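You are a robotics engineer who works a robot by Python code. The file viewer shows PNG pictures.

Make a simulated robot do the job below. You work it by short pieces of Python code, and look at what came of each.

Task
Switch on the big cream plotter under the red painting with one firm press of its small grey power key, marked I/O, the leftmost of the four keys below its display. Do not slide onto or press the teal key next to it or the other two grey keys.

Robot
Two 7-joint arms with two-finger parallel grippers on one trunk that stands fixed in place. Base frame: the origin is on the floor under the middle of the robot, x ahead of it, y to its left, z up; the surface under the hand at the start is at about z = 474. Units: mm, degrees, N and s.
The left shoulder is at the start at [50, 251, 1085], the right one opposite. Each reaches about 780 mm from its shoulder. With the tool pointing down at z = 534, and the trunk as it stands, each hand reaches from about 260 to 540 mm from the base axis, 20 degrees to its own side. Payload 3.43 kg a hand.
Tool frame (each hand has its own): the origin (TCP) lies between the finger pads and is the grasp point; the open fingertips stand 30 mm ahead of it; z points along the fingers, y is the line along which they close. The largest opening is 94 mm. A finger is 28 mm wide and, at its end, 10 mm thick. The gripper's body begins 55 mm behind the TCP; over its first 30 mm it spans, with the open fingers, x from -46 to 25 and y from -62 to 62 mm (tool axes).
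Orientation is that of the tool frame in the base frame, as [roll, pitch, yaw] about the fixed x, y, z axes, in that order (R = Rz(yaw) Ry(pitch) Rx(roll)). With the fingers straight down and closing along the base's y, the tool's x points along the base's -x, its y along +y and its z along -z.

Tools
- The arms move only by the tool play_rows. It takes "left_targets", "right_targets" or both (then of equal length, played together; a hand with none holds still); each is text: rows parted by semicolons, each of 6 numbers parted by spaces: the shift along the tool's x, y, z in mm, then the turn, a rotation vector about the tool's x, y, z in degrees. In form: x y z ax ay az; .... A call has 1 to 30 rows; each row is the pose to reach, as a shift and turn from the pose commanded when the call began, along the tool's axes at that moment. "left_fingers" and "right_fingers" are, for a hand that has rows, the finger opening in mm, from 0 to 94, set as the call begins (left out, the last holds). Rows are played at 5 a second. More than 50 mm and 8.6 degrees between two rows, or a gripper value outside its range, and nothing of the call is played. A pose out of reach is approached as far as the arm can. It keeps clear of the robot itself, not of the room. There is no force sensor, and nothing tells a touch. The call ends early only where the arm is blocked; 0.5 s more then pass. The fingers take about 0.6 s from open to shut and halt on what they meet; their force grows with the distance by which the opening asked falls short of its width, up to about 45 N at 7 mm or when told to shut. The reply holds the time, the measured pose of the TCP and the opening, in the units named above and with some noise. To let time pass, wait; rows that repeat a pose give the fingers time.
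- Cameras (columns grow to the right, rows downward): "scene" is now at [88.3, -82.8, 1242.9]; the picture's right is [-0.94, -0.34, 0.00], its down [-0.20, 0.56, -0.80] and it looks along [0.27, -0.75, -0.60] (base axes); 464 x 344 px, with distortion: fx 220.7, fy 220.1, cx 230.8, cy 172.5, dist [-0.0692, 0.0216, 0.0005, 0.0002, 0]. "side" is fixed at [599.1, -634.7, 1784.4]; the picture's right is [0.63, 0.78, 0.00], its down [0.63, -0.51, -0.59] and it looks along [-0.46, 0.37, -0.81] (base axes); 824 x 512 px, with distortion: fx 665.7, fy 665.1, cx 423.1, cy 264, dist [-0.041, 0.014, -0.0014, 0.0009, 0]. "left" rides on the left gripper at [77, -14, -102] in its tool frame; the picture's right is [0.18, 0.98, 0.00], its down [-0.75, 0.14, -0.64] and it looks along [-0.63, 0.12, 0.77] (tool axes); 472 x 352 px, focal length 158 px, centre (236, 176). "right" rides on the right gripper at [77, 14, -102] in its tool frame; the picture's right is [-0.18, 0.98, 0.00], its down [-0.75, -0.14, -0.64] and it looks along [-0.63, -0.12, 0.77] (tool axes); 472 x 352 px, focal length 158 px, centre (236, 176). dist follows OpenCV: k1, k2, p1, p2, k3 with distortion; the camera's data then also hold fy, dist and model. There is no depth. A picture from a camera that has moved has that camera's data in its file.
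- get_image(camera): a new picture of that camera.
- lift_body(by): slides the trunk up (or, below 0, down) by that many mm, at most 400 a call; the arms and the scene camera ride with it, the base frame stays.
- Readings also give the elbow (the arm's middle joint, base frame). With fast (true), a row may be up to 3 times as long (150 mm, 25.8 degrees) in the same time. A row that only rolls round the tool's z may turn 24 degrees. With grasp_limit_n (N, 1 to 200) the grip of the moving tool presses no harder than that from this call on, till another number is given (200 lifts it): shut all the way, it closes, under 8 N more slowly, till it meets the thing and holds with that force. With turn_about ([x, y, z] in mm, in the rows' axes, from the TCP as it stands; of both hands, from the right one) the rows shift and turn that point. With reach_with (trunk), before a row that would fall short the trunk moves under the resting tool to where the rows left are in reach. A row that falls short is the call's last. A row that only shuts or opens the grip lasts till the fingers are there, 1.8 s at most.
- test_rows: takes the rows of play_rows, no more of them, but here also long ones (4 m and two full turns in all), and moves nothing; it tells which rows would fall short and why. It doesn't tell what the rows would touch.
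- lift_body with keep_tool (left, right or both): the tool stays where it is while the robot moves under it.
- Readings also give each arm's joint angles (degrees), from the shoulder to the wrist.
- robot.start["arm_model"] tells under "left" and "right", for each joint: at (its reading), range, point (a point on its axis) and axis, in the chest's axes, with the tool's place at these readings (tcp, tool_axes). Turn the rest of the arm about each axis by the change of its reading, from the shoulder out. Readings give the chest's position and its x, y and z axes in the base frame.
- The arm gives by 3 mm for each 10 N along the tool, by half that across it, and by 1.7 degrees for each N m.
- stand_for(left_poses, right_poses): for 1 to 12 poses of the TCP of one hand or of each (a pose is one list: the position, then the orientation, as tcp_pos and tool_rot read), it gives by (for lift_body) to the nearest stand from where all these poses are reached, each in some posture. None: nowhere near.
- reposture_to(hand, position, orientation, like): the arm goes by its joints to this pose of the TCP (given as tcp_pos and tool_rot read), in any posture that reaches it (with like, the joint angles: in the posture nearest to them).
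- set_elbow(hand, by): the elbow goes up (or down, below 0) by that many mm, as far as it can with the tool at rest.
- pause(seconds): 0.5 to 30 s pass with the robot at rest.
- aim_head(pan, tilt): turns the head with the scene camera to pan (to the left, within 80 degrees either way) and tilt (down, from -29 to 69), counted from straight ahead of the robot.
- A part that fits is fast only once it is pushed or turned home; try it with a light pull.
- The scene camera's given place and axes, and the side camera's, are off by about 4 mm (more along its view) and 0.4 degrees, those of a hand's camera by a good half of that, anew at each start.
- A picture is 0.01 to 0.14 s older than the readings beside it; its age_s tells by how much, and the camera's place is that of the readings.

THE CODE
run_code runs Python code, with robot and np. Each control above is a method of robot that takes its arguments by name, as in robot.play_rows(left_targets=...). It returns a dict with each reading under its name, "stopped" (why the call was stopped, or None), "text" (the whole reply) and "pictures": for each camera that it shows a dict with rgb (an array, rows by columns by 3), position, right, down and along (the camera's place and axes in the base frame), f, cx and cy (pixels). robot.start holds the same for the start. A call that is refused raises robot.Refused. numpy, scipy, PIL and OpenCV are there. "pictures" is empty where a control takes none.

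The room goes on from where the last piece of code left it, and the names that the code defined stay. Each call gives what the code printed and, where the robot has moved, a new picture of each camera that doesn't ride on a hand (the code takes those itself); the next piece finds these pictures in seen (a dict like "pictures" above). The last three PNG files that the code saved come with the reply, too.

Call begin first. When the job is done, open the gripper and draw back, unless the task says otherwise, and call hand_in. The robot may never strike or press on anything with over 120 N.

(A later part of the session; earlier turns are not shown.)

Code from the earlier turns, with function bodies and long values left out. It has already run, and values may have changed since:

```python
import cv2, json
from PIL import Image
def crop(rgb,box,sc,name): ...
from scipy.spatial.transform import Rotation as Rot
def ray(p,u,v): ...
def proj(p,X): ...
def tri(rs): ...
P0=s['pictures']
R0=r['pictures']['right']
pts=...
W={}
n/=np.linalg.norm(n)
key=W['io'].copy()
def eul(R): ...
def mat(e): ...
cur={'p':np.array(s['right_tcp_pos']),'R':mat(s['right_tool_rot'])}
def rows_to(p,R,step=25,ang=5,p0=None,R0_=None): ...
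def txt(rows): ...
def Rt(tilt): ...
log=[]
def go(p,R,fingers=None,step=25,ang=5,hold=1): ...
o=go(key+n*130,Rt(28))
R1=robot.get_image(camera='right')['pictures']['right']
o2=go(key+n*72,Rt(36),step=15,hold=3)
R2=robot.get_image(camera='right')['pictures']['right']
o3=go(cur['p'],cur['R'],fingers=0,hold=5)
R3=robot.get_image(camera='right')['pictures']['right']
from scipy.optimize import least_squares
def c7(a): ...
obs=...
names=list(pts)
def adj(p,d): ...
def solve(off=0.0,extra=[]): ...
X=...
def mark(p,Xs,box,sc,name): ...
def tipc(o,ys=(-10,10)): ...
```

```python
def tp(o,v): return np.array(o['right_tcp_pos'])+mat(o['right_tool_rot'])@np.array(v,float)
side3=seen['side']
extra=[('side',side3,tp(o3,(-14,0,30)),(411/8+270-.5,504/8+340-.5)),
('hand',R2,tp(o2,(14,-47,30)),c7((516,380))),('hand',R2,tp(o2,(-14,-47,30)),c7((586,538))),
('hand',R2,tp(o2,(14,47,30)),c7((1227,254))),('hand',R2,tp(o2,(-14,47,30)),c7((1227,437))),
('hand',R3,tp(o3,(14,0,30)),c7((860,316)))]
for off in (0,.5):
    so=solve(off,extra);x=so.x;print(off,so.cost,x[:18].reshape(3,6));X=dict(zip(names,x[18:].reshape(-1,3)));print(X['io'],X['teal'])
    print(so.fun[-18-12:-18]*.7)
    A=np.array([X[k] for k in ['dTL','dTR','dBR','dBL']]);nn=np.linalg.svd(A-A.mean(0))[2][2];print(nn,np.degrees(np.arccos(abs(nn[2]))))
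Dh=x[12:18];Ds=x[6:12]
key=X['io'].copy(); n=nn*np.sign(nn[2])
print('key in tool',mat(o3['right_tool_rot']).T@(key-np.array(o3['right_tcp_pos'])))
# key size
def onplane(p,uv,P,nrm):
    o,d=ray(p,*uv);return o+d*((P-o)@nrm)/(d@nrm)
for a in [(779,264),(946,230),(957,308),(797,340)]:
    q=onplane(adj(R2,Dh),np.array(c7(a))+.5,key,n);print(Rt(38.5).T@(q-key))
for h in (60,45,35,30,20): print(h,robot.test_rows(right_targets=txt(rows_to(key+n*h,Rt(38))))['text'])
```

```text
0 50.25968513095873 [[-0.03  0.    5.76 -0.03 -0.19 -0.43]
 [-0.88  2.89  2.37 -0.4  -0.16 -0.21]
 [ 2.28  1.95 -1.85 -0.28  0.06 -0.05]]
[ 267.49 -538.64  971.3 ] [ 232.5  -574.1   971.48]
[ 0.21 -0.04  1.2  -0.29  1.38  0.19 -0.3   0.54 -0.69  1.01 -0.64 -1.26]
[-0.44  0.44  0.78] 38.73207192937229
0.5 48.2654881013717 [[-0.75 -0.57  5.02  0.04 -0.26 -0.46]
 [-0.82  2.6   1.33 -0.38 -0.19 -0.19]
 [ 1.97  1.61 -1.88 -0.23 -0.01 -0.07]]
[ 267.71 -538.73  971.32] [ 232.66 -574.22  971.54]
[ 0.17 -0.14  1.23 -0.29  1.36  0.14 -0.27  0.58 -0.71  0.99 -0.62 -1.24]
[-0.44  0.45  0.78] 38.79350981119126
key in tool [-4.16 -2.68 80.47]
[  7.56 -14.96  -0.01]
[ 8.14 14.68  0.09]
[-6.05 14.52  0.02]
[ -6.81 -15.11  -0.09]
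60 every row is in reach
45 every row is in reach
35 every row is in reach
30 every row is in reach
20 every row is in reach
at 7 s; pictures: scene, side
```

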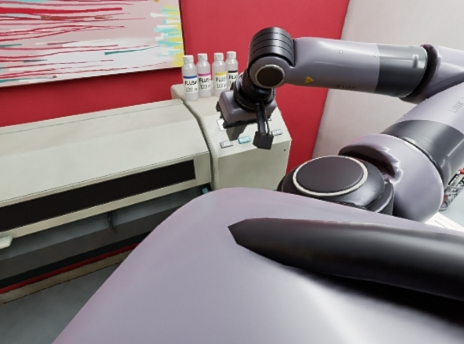

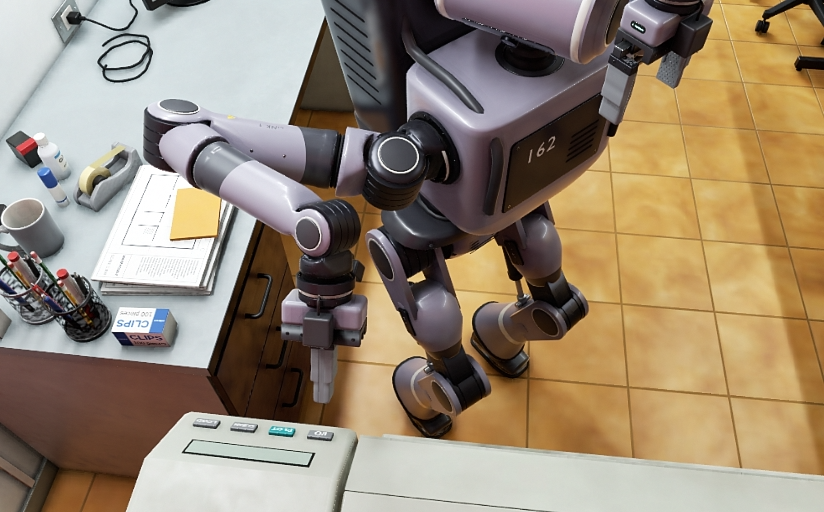

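```python
Rp=Rt(38.7); n=-Rp[:,2]
bias=np.array([1.8,.5,-.2])
o4=go(key+n*42-bias,Rp,step=8,ang=1,hold=3)
def rel(o): return mat(o['right_tool_rot']).T@(key-np.array(o['right_tcp_pos']))-[0,0,30]
print('key from tip',rel(o4))
R4=robot.get_image(camera='right')['pictures']['right']
S4=robot.get_image(camera='side')['pictures']['side']
C4=robot.get_image(camera='scene')['pictures']['scene']
mark(adj(R4,Dh),tipc(o4)+[key],(130,90,330,200),7,'a.png')
mark(adj(S4,Ds),tipc(o4)+[key],(270,370,370,470),8,'b.png')
crop(C4['rgb'],(190,90,310,190),8,'c.png')
```

```text
stopped None tcp [249.0, -521.7, 1004.6] want [ 247.35 -520.66 1004.3 ] rot [-179.8, 38.6, 134.9] [180.   38.7 135. ] w 0.0 j [69.4, 131.5, -60.9, 142.0, -106.3, 69.1, -113.8] elb [-117.8, -485.4, 1159.9] chest [0.1, -0.3, 1087.6]
key from tip [ 1.01  1.38 11.77]
at 8 s; pictures: scene, side, a.png, b.png, c.png
```

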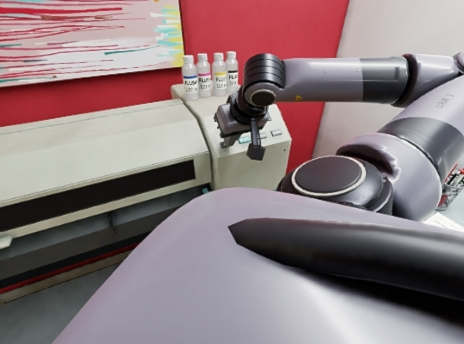

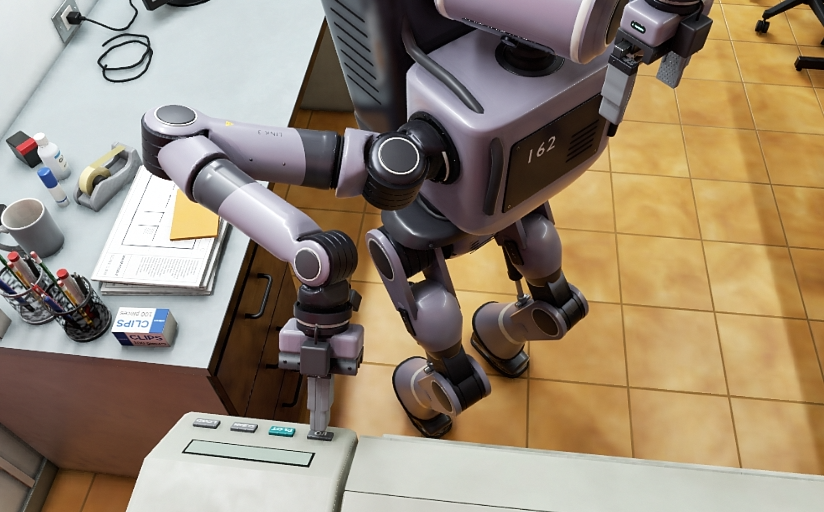

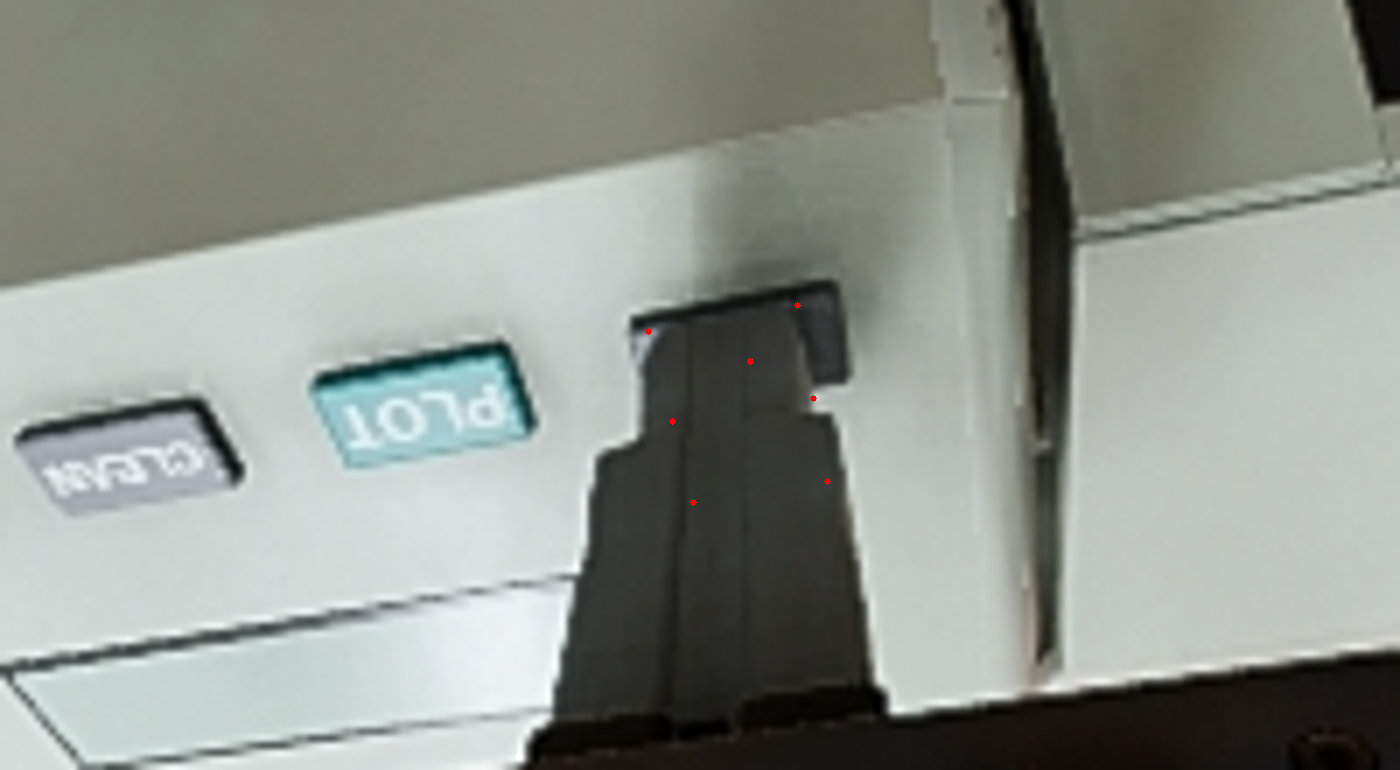

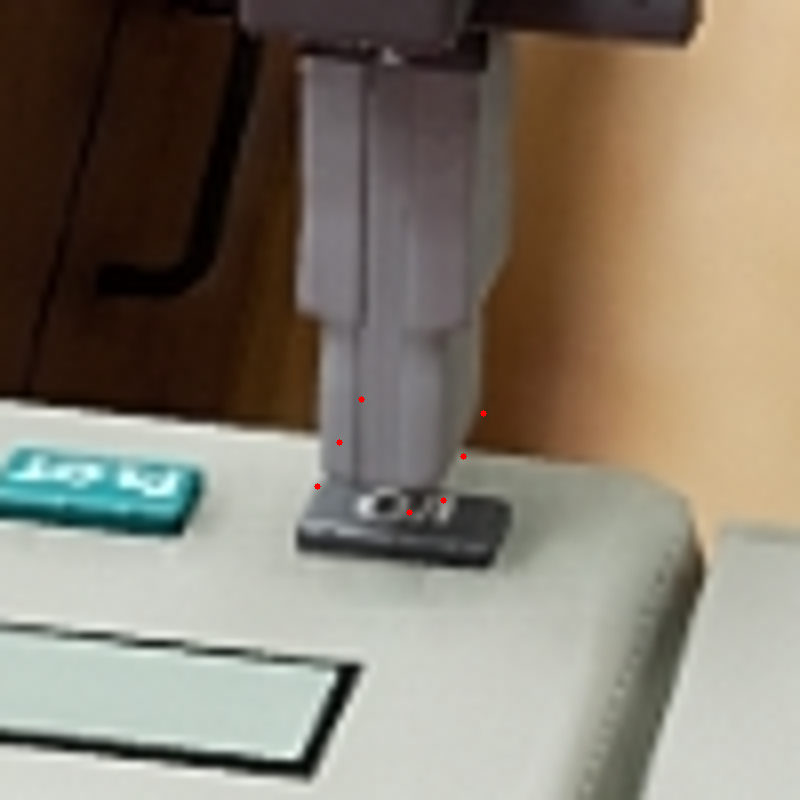

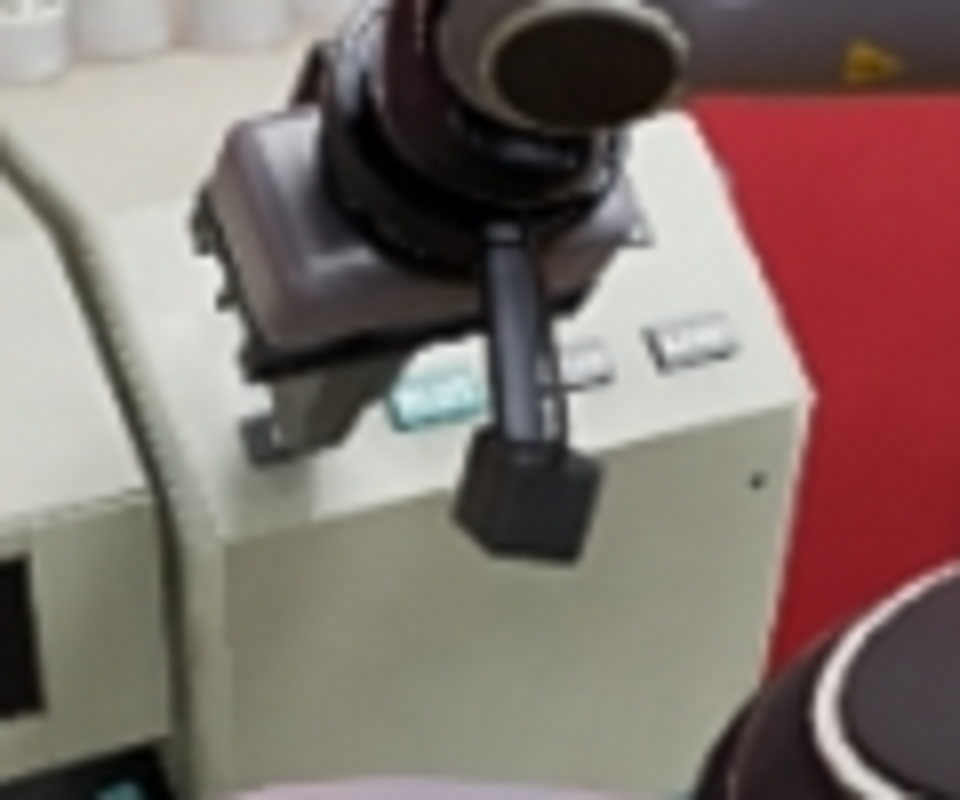

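```python
pA=cur['p']+Rp@np.array([1.0,1.5,2.0])
o=go(pA,Rp,step=3,hold=2);print(rel(o))
pC=pA+Rp[:,2]*rel(o)[2]
o5=go(pC+Rp[:,2]*8,Rp,step=3,hold=1);print('key from tip',rel(o5))
R5=robot.get_image(camera='right')['pictures']['right']
S5=robot.get_image(camera='side')['pictures']['side']
crop(R5['rgb'],(40,70,320,240),5,'a.png')
crop(S5['rgb'],(170,390,370,490),6,'b.png')
```

```text
stopped None tcp [250.6, -520.0, 1002.5] want [ 248.74 -519.94 1002.11] rot [-179.8, 38.6, 134.9] [180.   38.7 135. ] w 0.0 j [69.2, 131.2, -61.3, 142.1, -106.8, 68.9, -113.3] elb [-118.4, -488.0, 1160.0] chest [0.1, -0.3, 1087.6]
[-0.36 -0.96 10.19]
stopped None tcp [254.6, -525.0, 992.6] want [ 256.78 -527.98  987.92] rot [-179.7, 38.8, 134.9] [180.   38.7 135. ] w 0.0 j [68.2, 129.8, -64.0, 141.1, -110.1, 67.1, -112.2] elb [-109.9, -492.2, 1159.6] chest [-1.3, 0.9, 1085.9]
key from tip [-1.46 -0.26 -1.52]
at 11 s; pictures: scene, side, a.png, b.png
```

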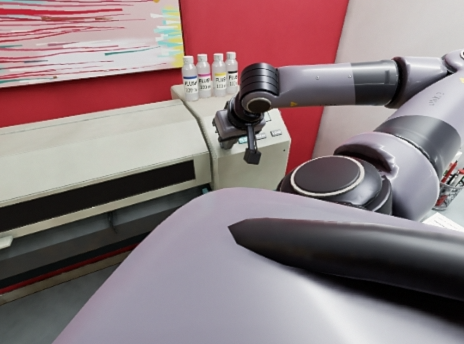

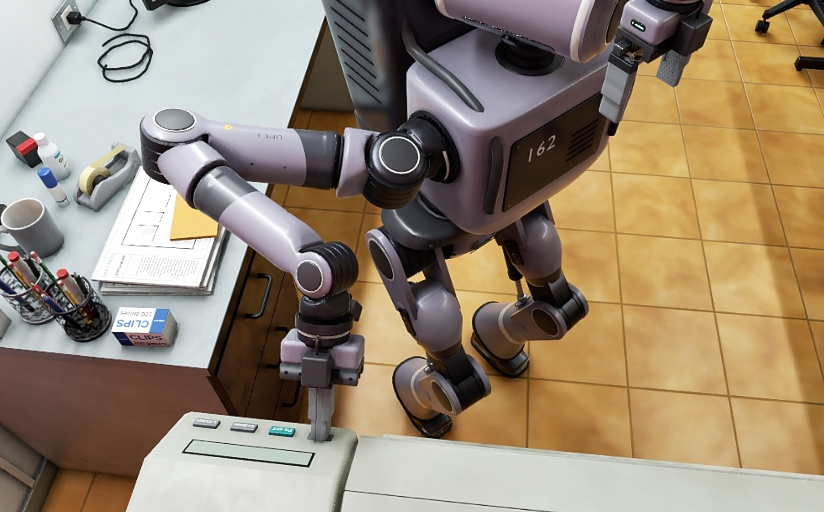

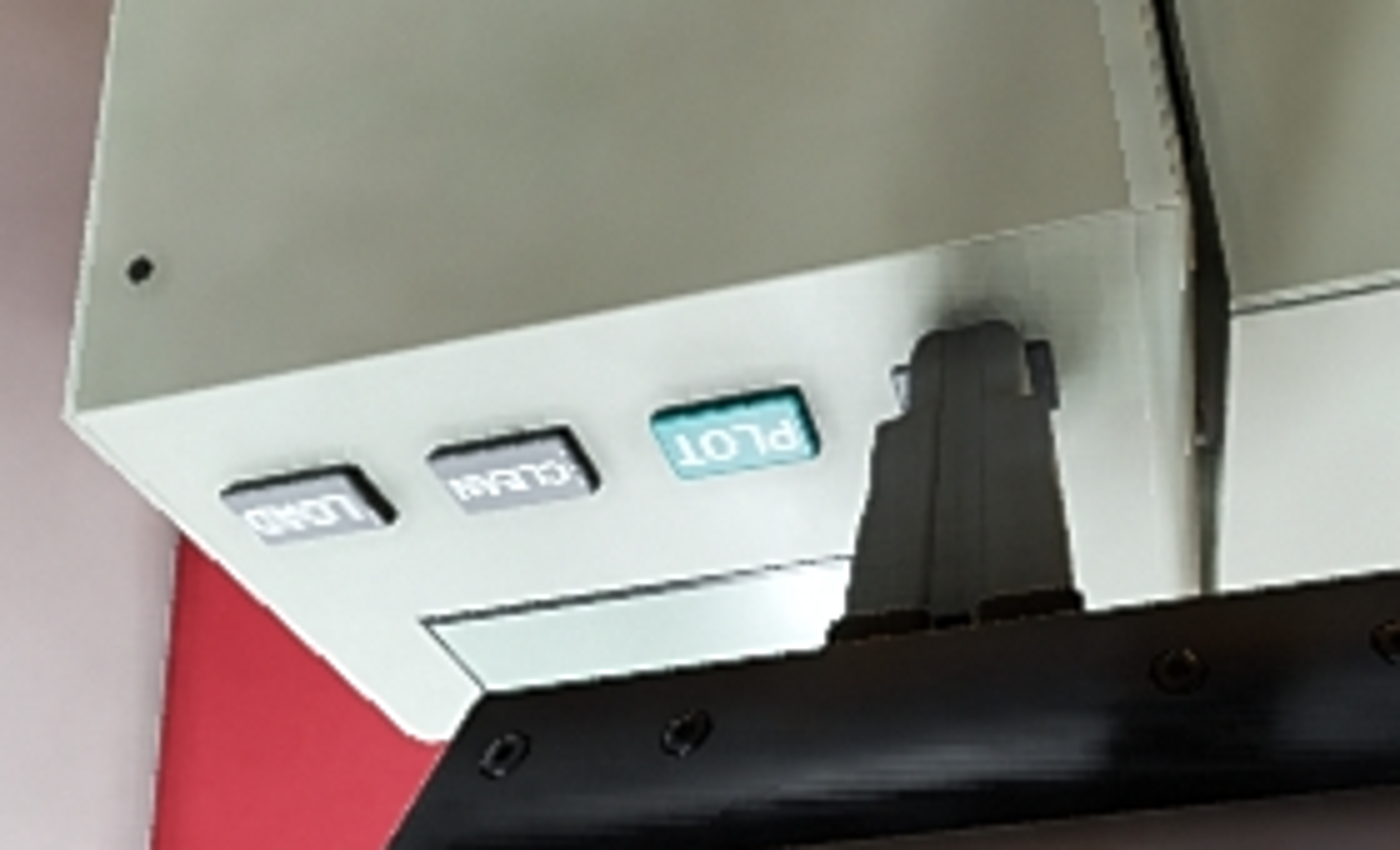

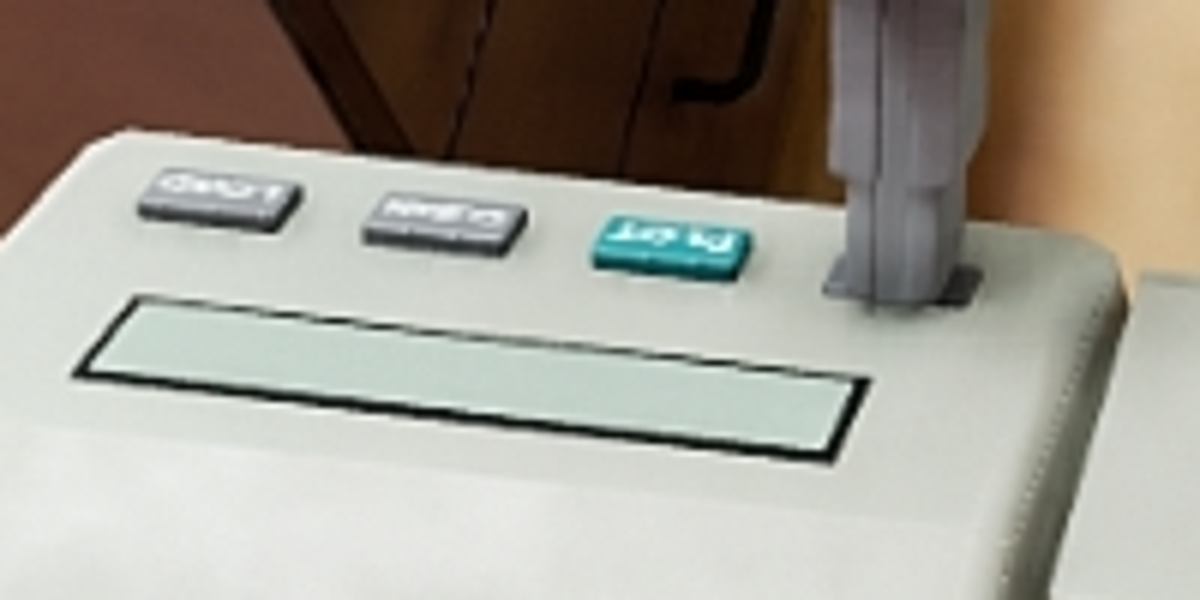

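```python
o6=go(pC+Rp[:,2]*11,Rp,step=3,hold=1);print('key from tip',rel(o6))
R6=robot.get_image(camera='right')['pictures']['right']
S6=robot.get_image(camera='side')['pictures']['side']
crop(R6['rgb'],(40,70,320,240),5,'a.png')
crop(S6['rgb'],(170,390,370,490),6,'b.png')
im=np.vstack([p['rgb'][418:448,262:345] for p in (P0['side'],S5,S6)])
crop(im,(0,0,83,90),12,'c.png')
```

```text
stopped None tcp [254.6, -525.0, 992.4] want [ 258.11 -529.3   985.58] rot [-179.8, 38.9, 135.0] [180.   38.7 135. ] w 0.0 j [68.7, 129.8, -63.6, 140.9, -109.5, 67.6, -112.7] elb [-109.7, -493.9, 1157.7] chest [-1.2, 0.7, 1083.6]
key from tip [-1.54 -0.34 -1.67]
at 11 s; pictures: scene, side, a.png, b.png, c.png
```

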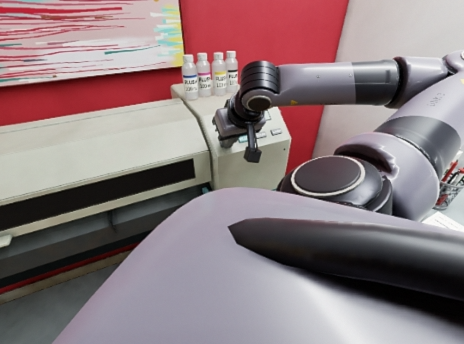

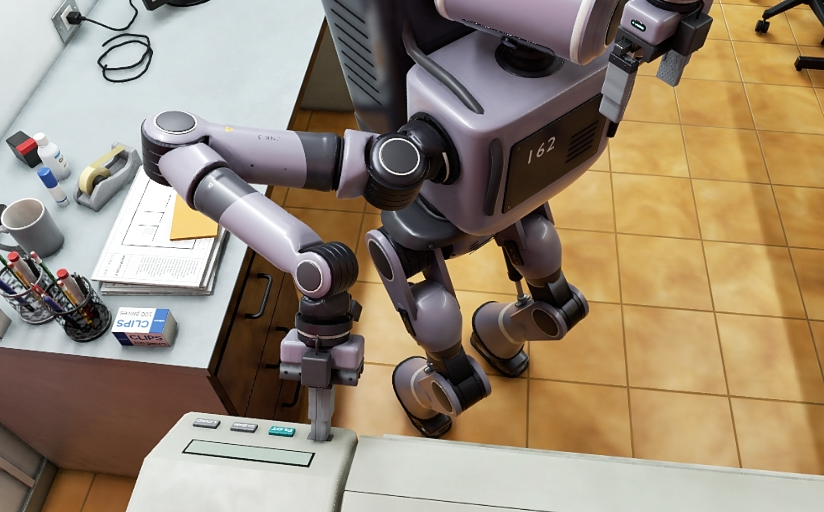

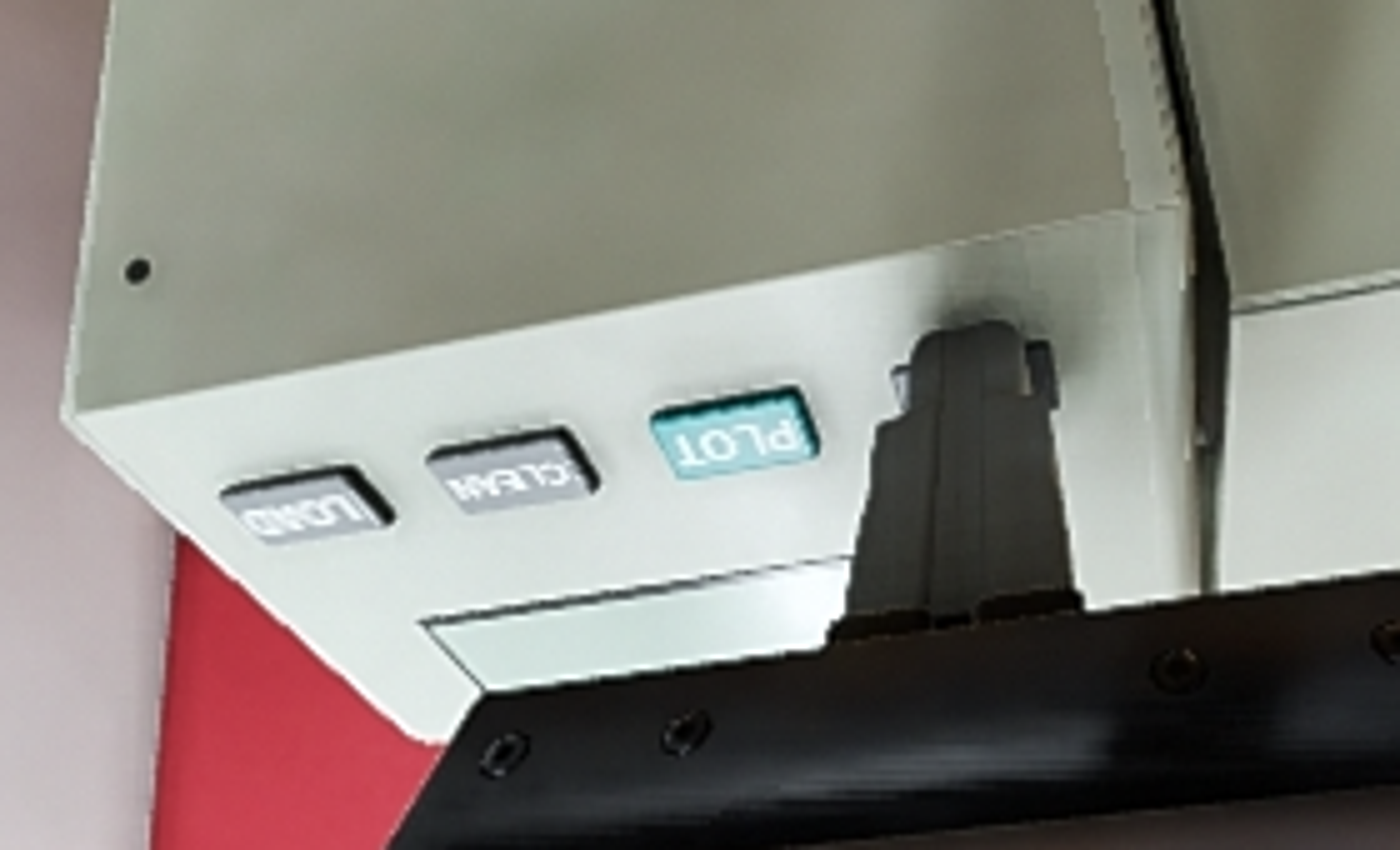

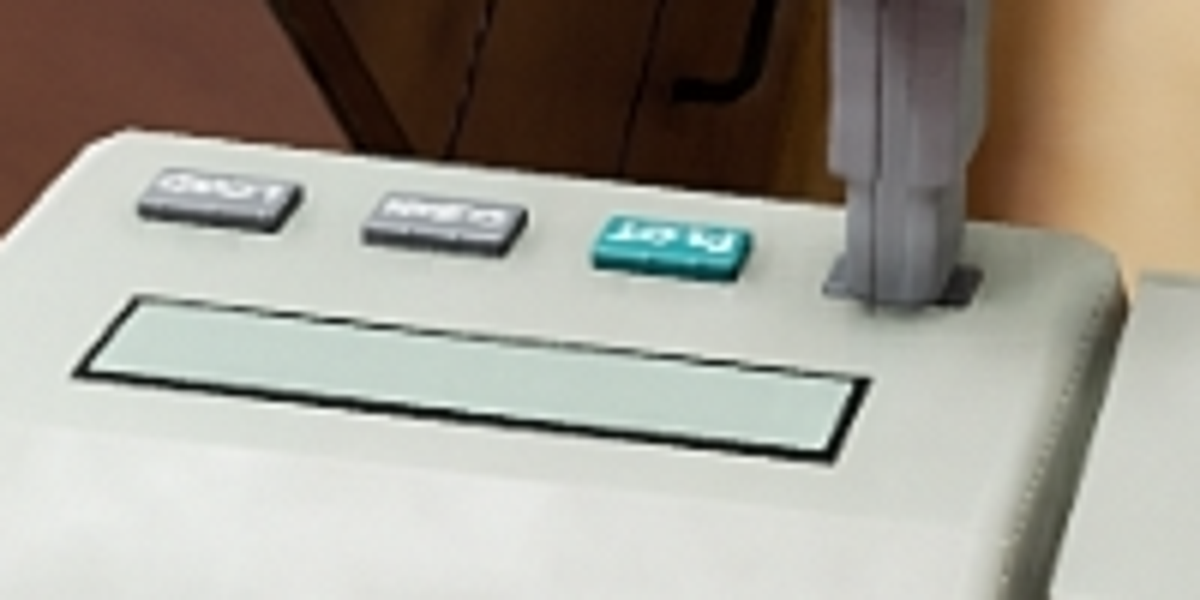

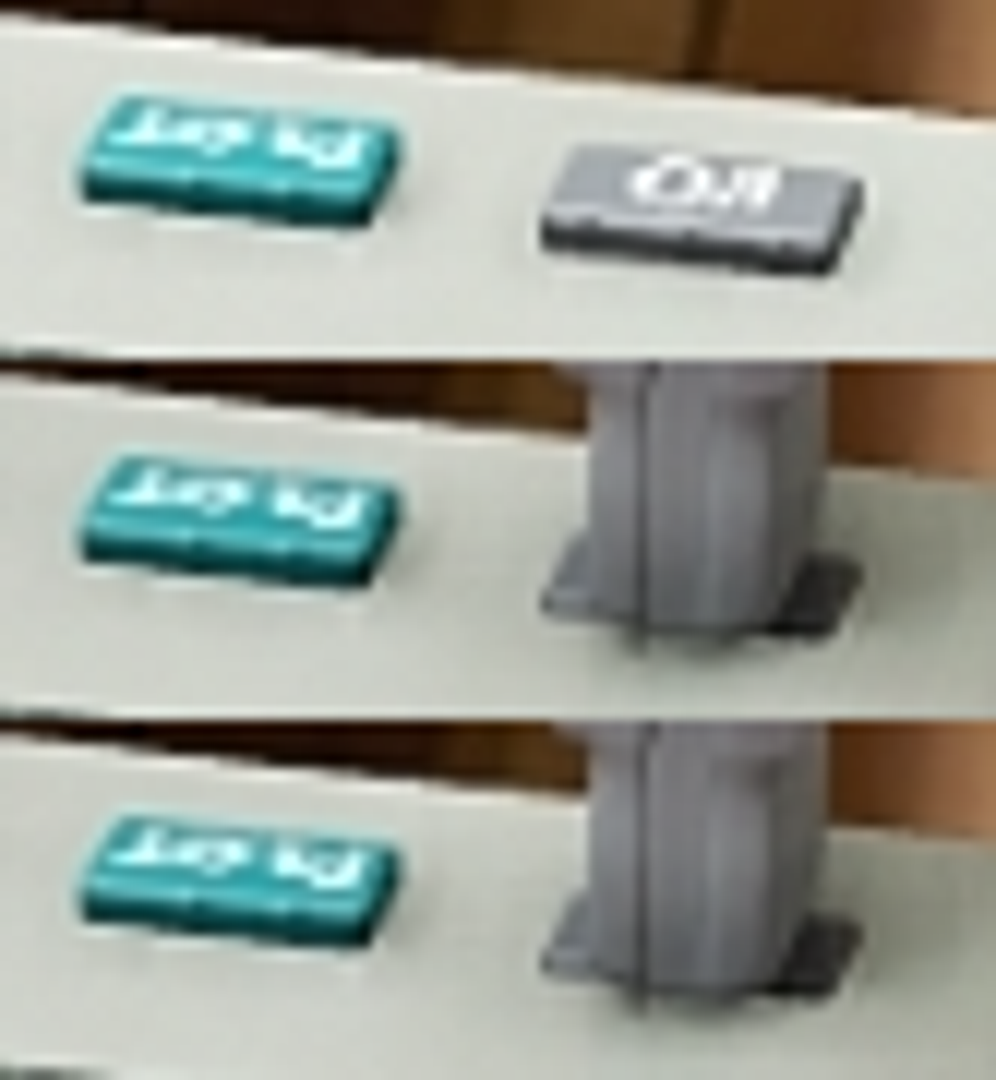

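```python
o7=go(pC-Rp[:,2]*25,Rp,step=6,hold=1);print('key from tip',rel(o7))
R7=robot.get_image(camera='right')['pictures']['right']
crop(R7['rgb'],(40,70,320,240),5,'a.png')
robot.pause(seconds=3)
R8=robot.get_image(camera='right')['pictures']['right']
S8=robot.get_image(camera='side')['pictures']['side']
crop(R8['rgb'],(0,0,472,352),3,'b.png')
crop(S8['rgb'],(170,390,370,490),6,'c.png')
```

```text
stopped None tcp [242.1, -513.7, 1014.8] want [ 242.19 -513.39 1013.67] rot [-179.8, 38.7, 134.9] [180.   38.7 135. ] w 0.0 j [70.1, 133.0, -57.6, 143.1, -102.7, 70.9, -114.8] elb [-126.6, -479.7, 1157.8] chest [-0.6, -1.3, 1082.5]
key from tip [-0.76  0.67 26.32]
at 16 s; pictures: scene, side, a.png, b.png, c.png
```

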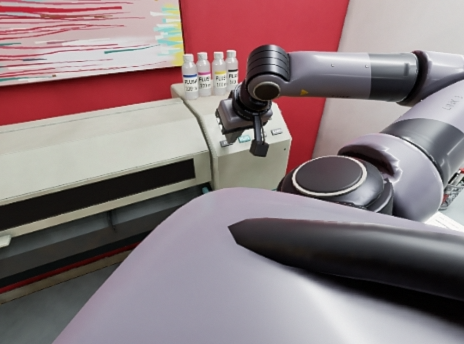

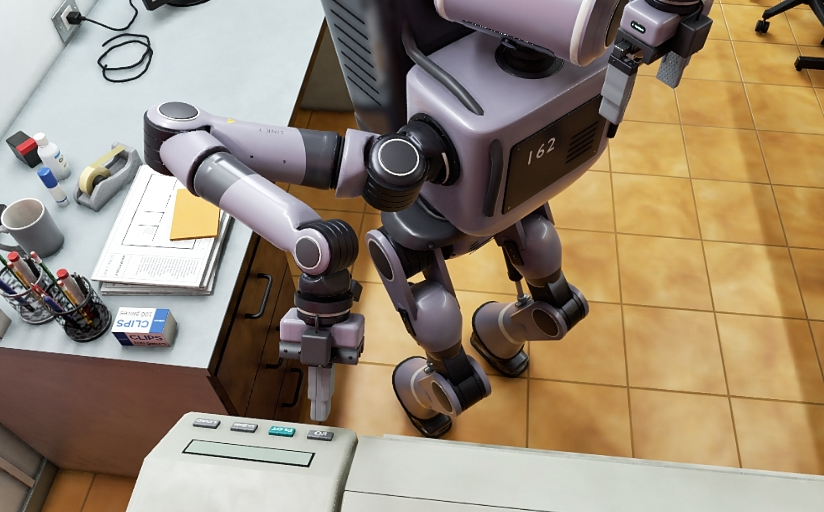

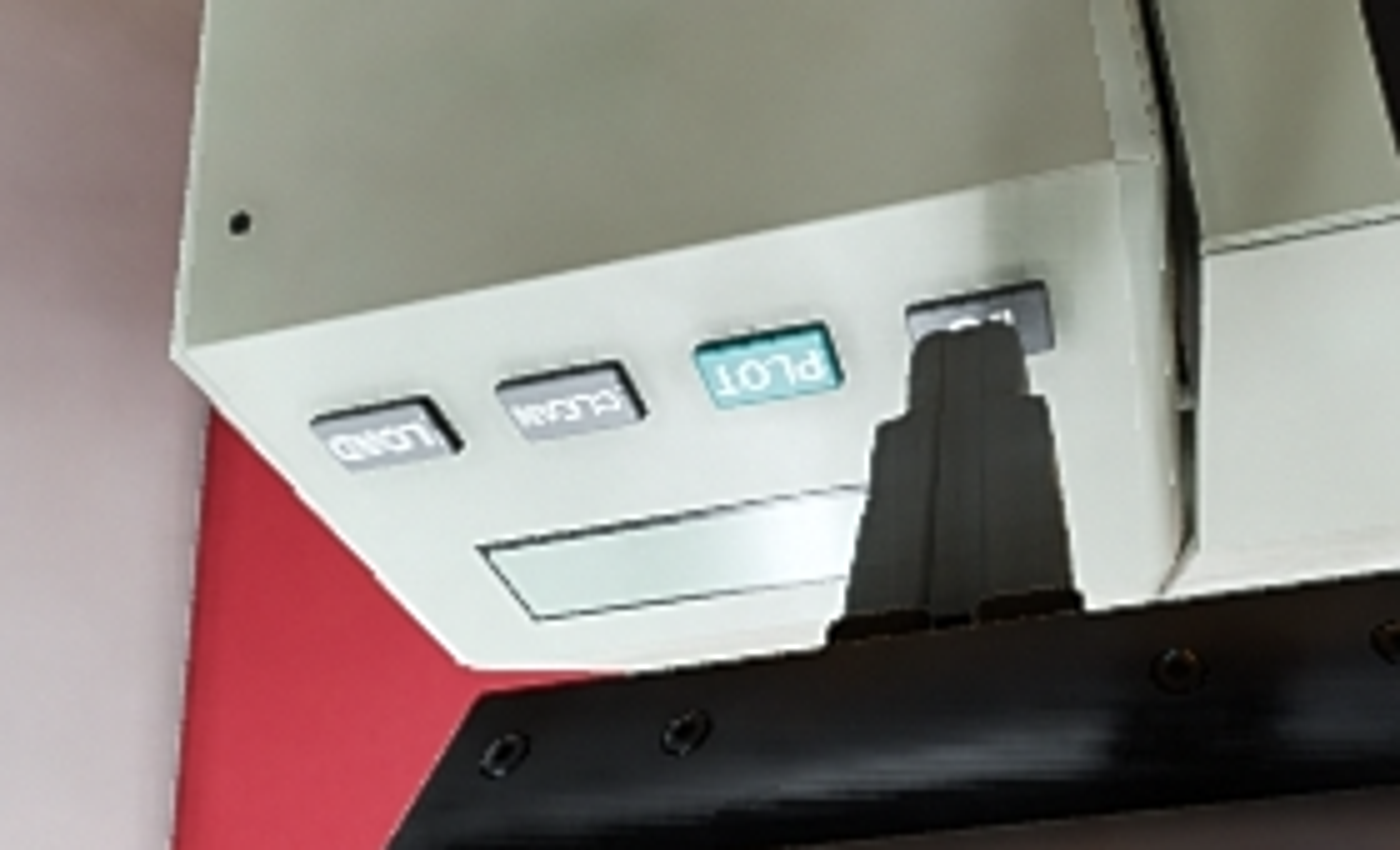

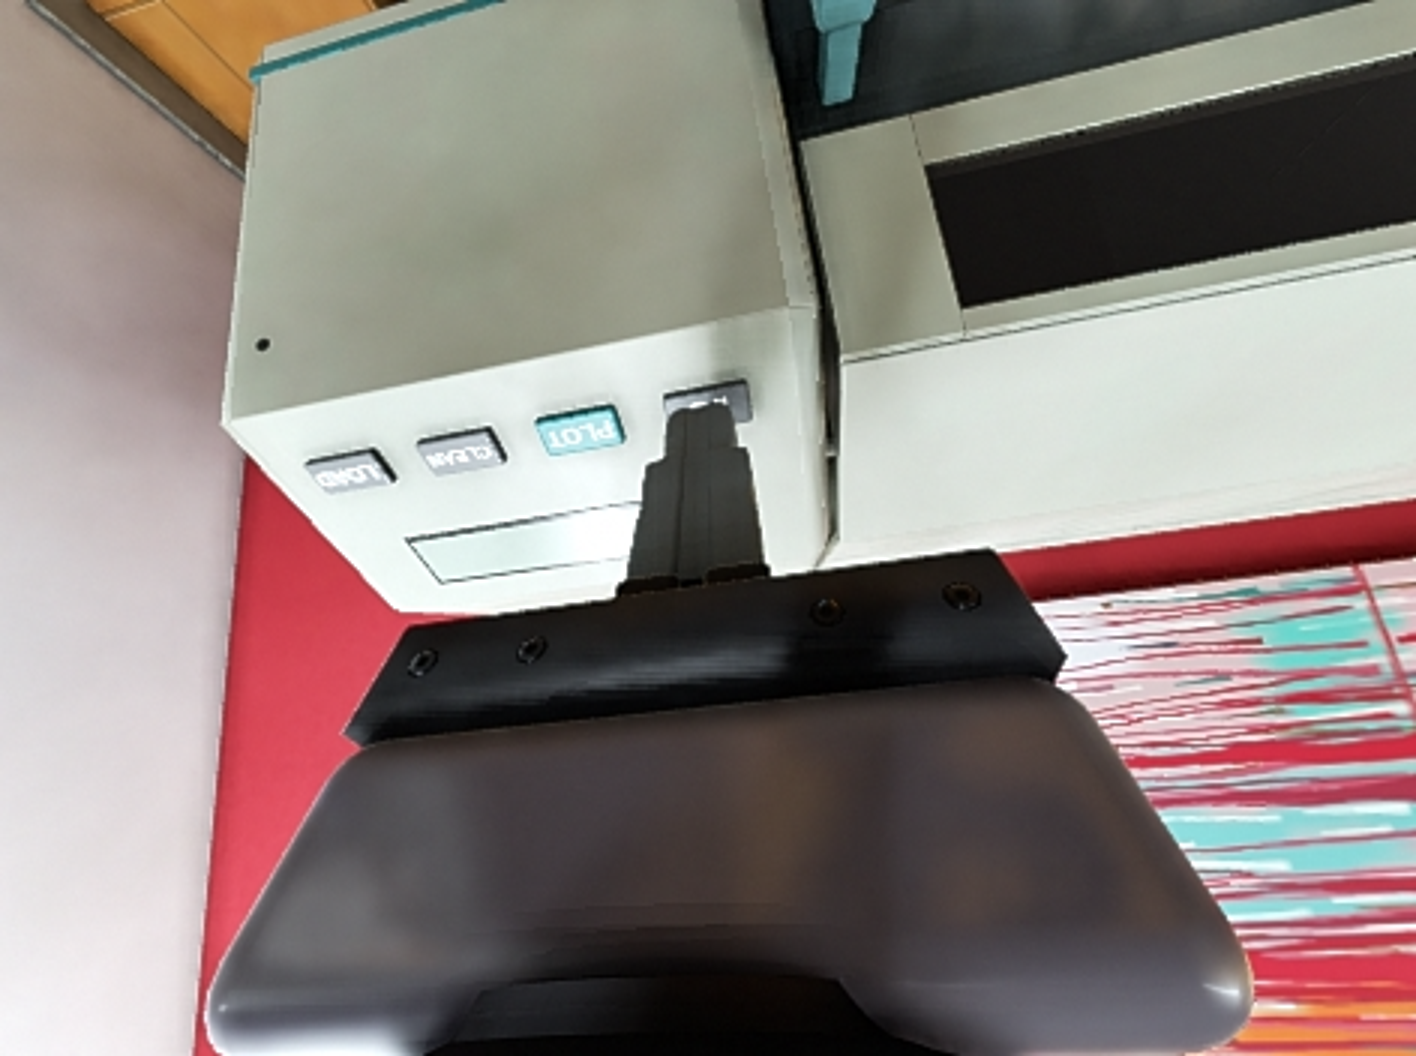

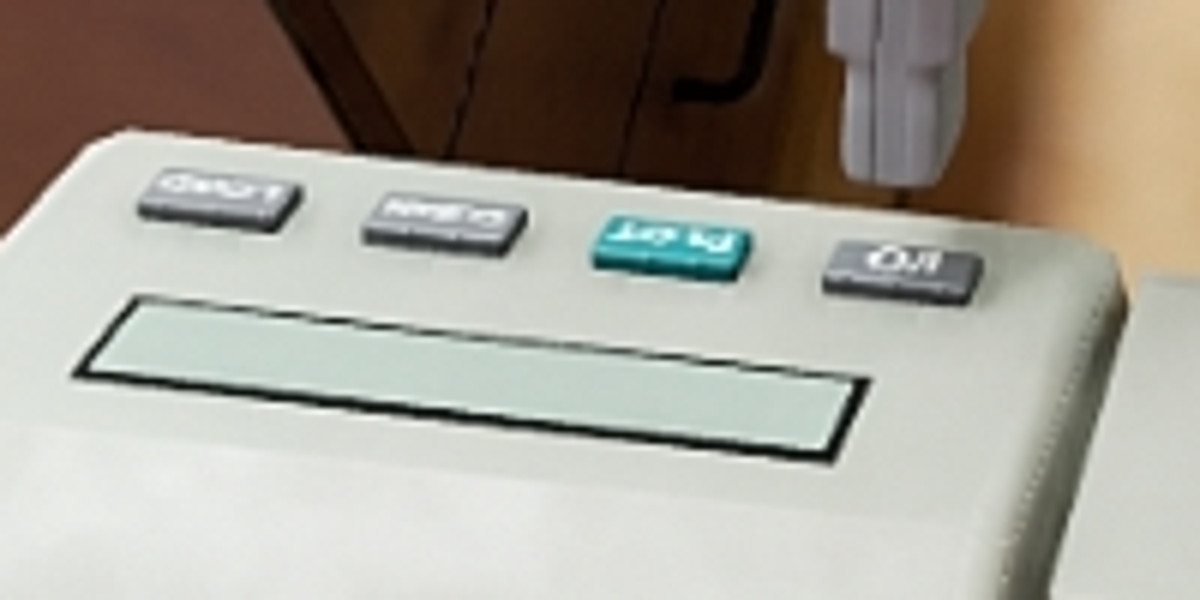

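```python
robot.pause(seconds=10)
R9=robot.get_image(camera='right')['pictures']['right']
S9=robot.get_image(camera='side')['pictures']['side']
C9=robot.get_image(camera='scene')['pictures']['scene']
dot,e=tri([ray(adj(R1,Dh),*c7((190,184))),ray(adj(R6,Dh),138/5+40-.5,271/5+70-.5),ray(adj(R0,Dh),157/2,63/2)]);print(dot,e)
tiles=[]
for R_ in (R1,R2,R4,R5,R6,R7,R8,R9):
    q=proj(adj(R_,Dh),dot)[0];a,b=int(round(q[0])),int(round(q[1]))
    t=R_['rgb'][b-8:b+8,a-8:a+8];tiles.append(t);i=np.unravel_index(t.sum(2).argmin(),(16,16));print(t[i],t[0,-1])
crop(np.hstack(tiles),(0,0,128,16),10,'a.png')
for S_ in (P0['side'],side3,S4,S5,S6,S8,S9):
    g=S_['rgb'].astype(float);print(g[448:452,215:235].mean((0,1)),g[470:480,215:235].mean((0,1)))
d=np.clip(128+3*(S9['rgb'].astype(int)-P0['side']['rgb'].astype(int)),0,255).astype(np.uint8)
Image.fromarray(d).save('b.png')
im=np.vstack([p['rgb'][424:446,300:342] for p in (P0['side'],S6,S9)])
crop(im,(0,0,42,66),18,'c.png')
```

```text
[ 133.8  -648.33  918.23] [np.float64(0.9582463392829457), np.float64(0.5625014115590172), np.float64(0.5956064321309342)]
[19 25 14] [159 164 149]
[14 18 10] [157 160 147]
[16 19 11] [146 149 136]
[11 14  6] [157 160 147]
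[21 24 19] [151 155 143]
[15 19 13] [156 158 145]
[16 19 13] [165 170 155]
[14 16 11] [152 156 142]
[203.69 217.4  209.56] [229.15 230.35 226.49]
[198.9  213.04 204.53] [228.94 230.16 226.22]
[198.55 212.47 204.36] [229.1  230.41 226.52]
[197.95 212.32 203.96] [229.   230.38 226.71]
[198.18 212.34 204.32] [229.1  230.69 226.62]
[199.19 213.41 205.14] [229.03 230.34 226.66]
[198.96 213.43 205.03] [229.19 230.34 226.52]
at 26 s; pictures: scene, side, a.png, b.png, c.png
```

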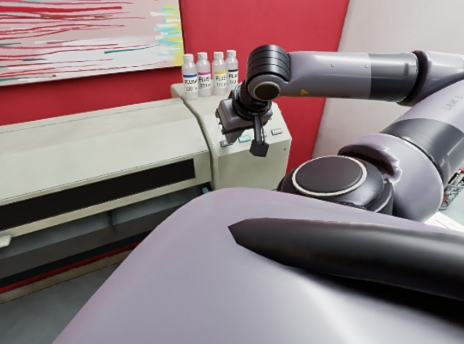

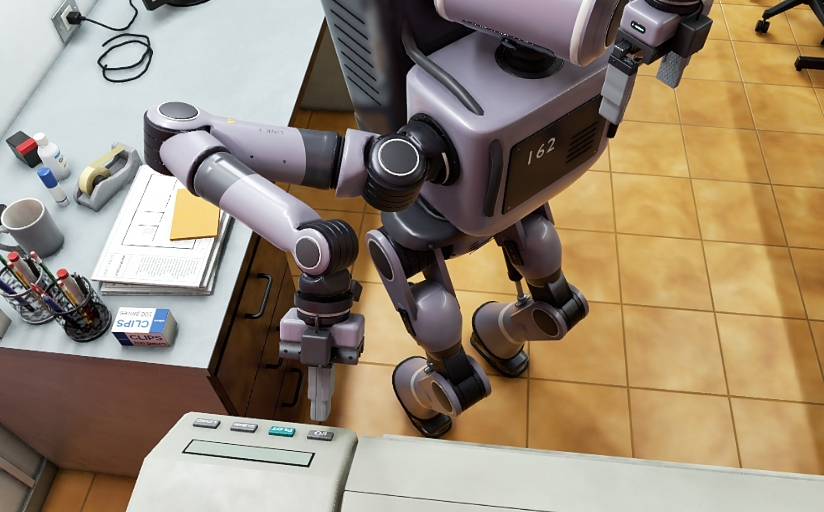

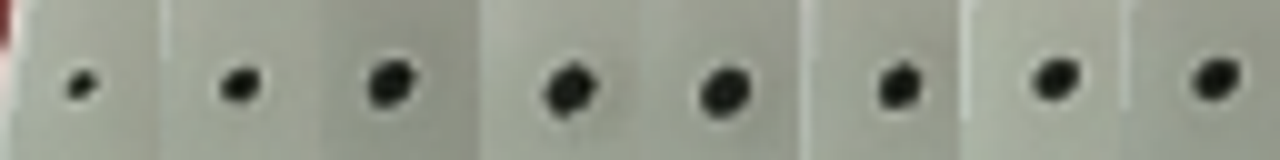

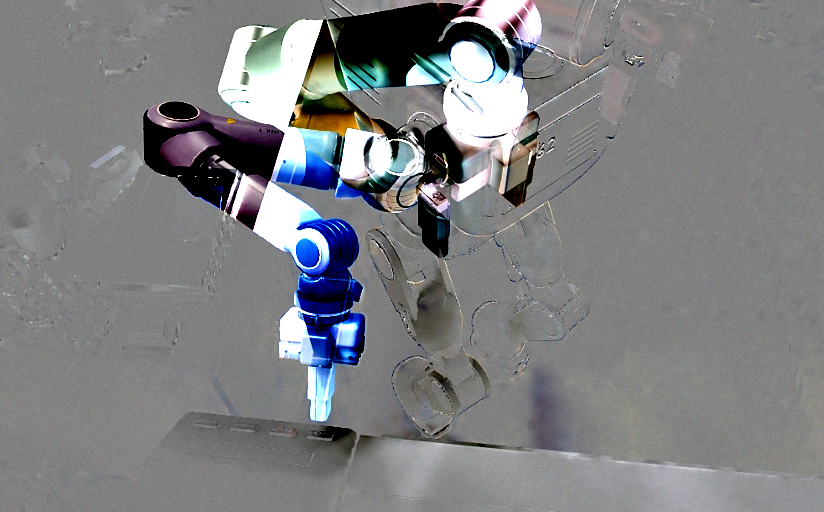

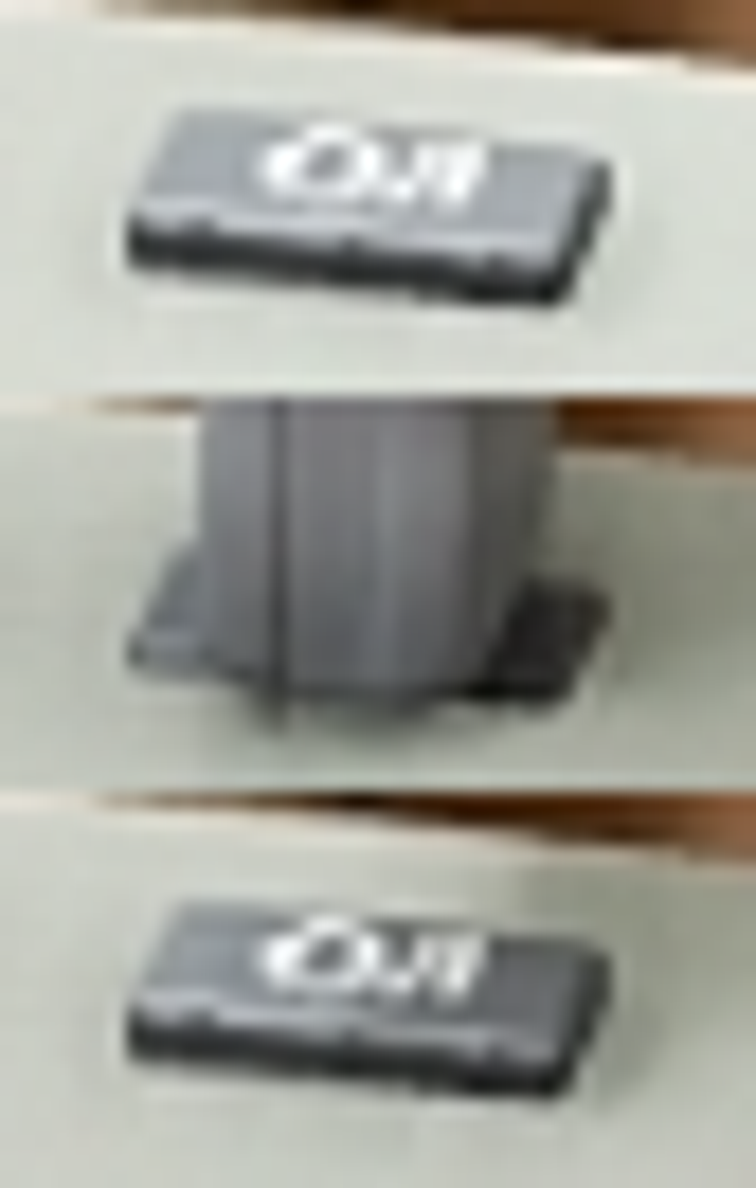

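```python
pan=key-n*4.7
for nm,a in {'flat edge front':(1030,70),'flat edge back':(1072,460),'bevel':(1100,300),'front edge':(830,115),'disp':(921,457)}.items():
    q=onplane(adj(R2,Dh),np.array(c7(a))+.5,pan,n);print(nm,Rp.T@(q-key))
cv,e=tri([ray(adj(R2,Dh),*(np.array(c7((1148,187)))+.5)),ray(adj(R1,Dh),*(np.array(c7((1108,201)))+.5)),ray(adj(P0['side'],Ds),1140/6+170,272/6+390),ray(adj(R6,Dh),1231/5+40,316/5+70)])
print('cover corner',Rp.T@(cv-key),e)
for i in range(4):
    o=robot.pause(seconds=.5);print(o['right_tcp_pos'],o['right_tool_rot'])
print(robot.test_rows(right_targets='0 30 0 0 0 0; 0 30 15 0 0 0; 0 30 32 0 0 0')['text'])
```

```text
flat edge front [29.68 31.8   4.7 ]
flat edge back [-43.78  32.57   4.7 ]
bevel [-11.17  40.32   4.7 ]
front edge [28.87 -1.43  4.7 ]
disp [-37.7    2.83   4.7 ]
cover corner [ 8.46 48.95  1.49] [np.float64(0.3426600606445716), np.float64(0.5909631979722505), np.float64(0.38973373782420545), np.float64(0.49550391764765683)]
[242.3, -513.7, 1014.5] [-179.8, 38.6, 135.0]
[242.3, -513.7, 1014.5] [-179.8, 38.6, 135.0]
[242.3, -513.7, 1014.5] [-179.8, 38.6, 135.0]
[242.3, -513.7, 1014.5] [-179.8, 38.6, 135.0]
every row is in reach
at 28 s; pictures: scene, side
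```

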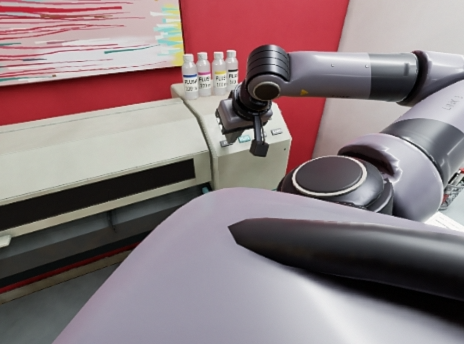

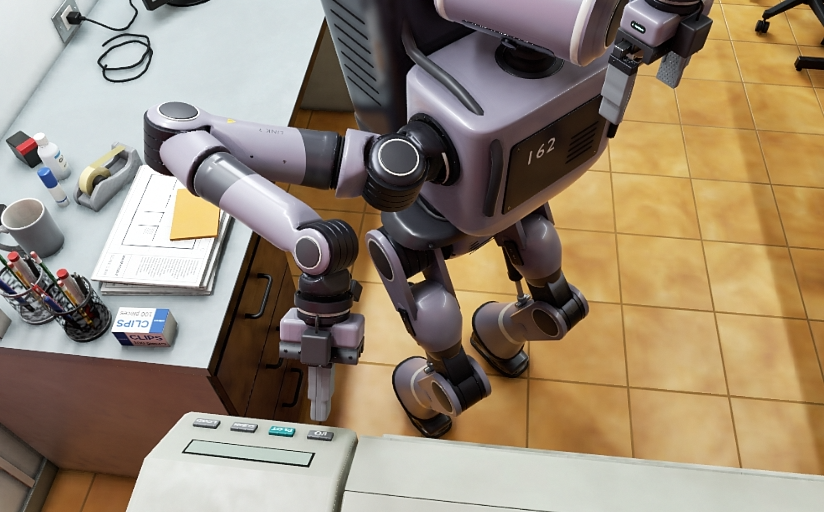

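```python
pB=pC+Rp[:,1]*31
o=go(pB-Rp[:,2]*25,Rp,step=8,hold=1)
o=go(pB-Rp[:,2]*7,Rp,step=5,hold=3);print(rel(o))
Ra=robot.get_image(camera='right')['pictures']['right']
Sa=robot.get_image(camera='side')['pictures']['side']
crop(Ra['rgb'],(130,90,330,200),7,'a.png')
crop(Sa['rgb'],(280,380,380,470),8,'b.png')
```

```text
stopped None tcp [263.1, -493.0, 1014.1] want [ 264.11 -491.47 1013.67] rot [-179.8, 38.6, 135.0] [180.   38.7 135. ] w 0.0 j [66.1, 125.6, -52.4, 143.8, -104.4, 75.8, -107.3] elb [-91.3, -503.7, 1157.2] chest [-0.5, -1.3, 1082.5]
stopped None tcp [271.9, -499.2, 1000.9] want [ 272.07 -499.42  999.63] rot [-179.8, 38.6, 135.0] [180.   38.7 135. ] w 0.0 j [64.7, 124.3, -55.6, 142.7, -108.2, 73.5, -106.1] elb [-87.0, -505.0, 1160.5] chest [-0.6, -1.3, 1082.5]
[ -1.08 -30.78   8.82]
at 31 s; pictures: scene, side, a.png, b.png
```

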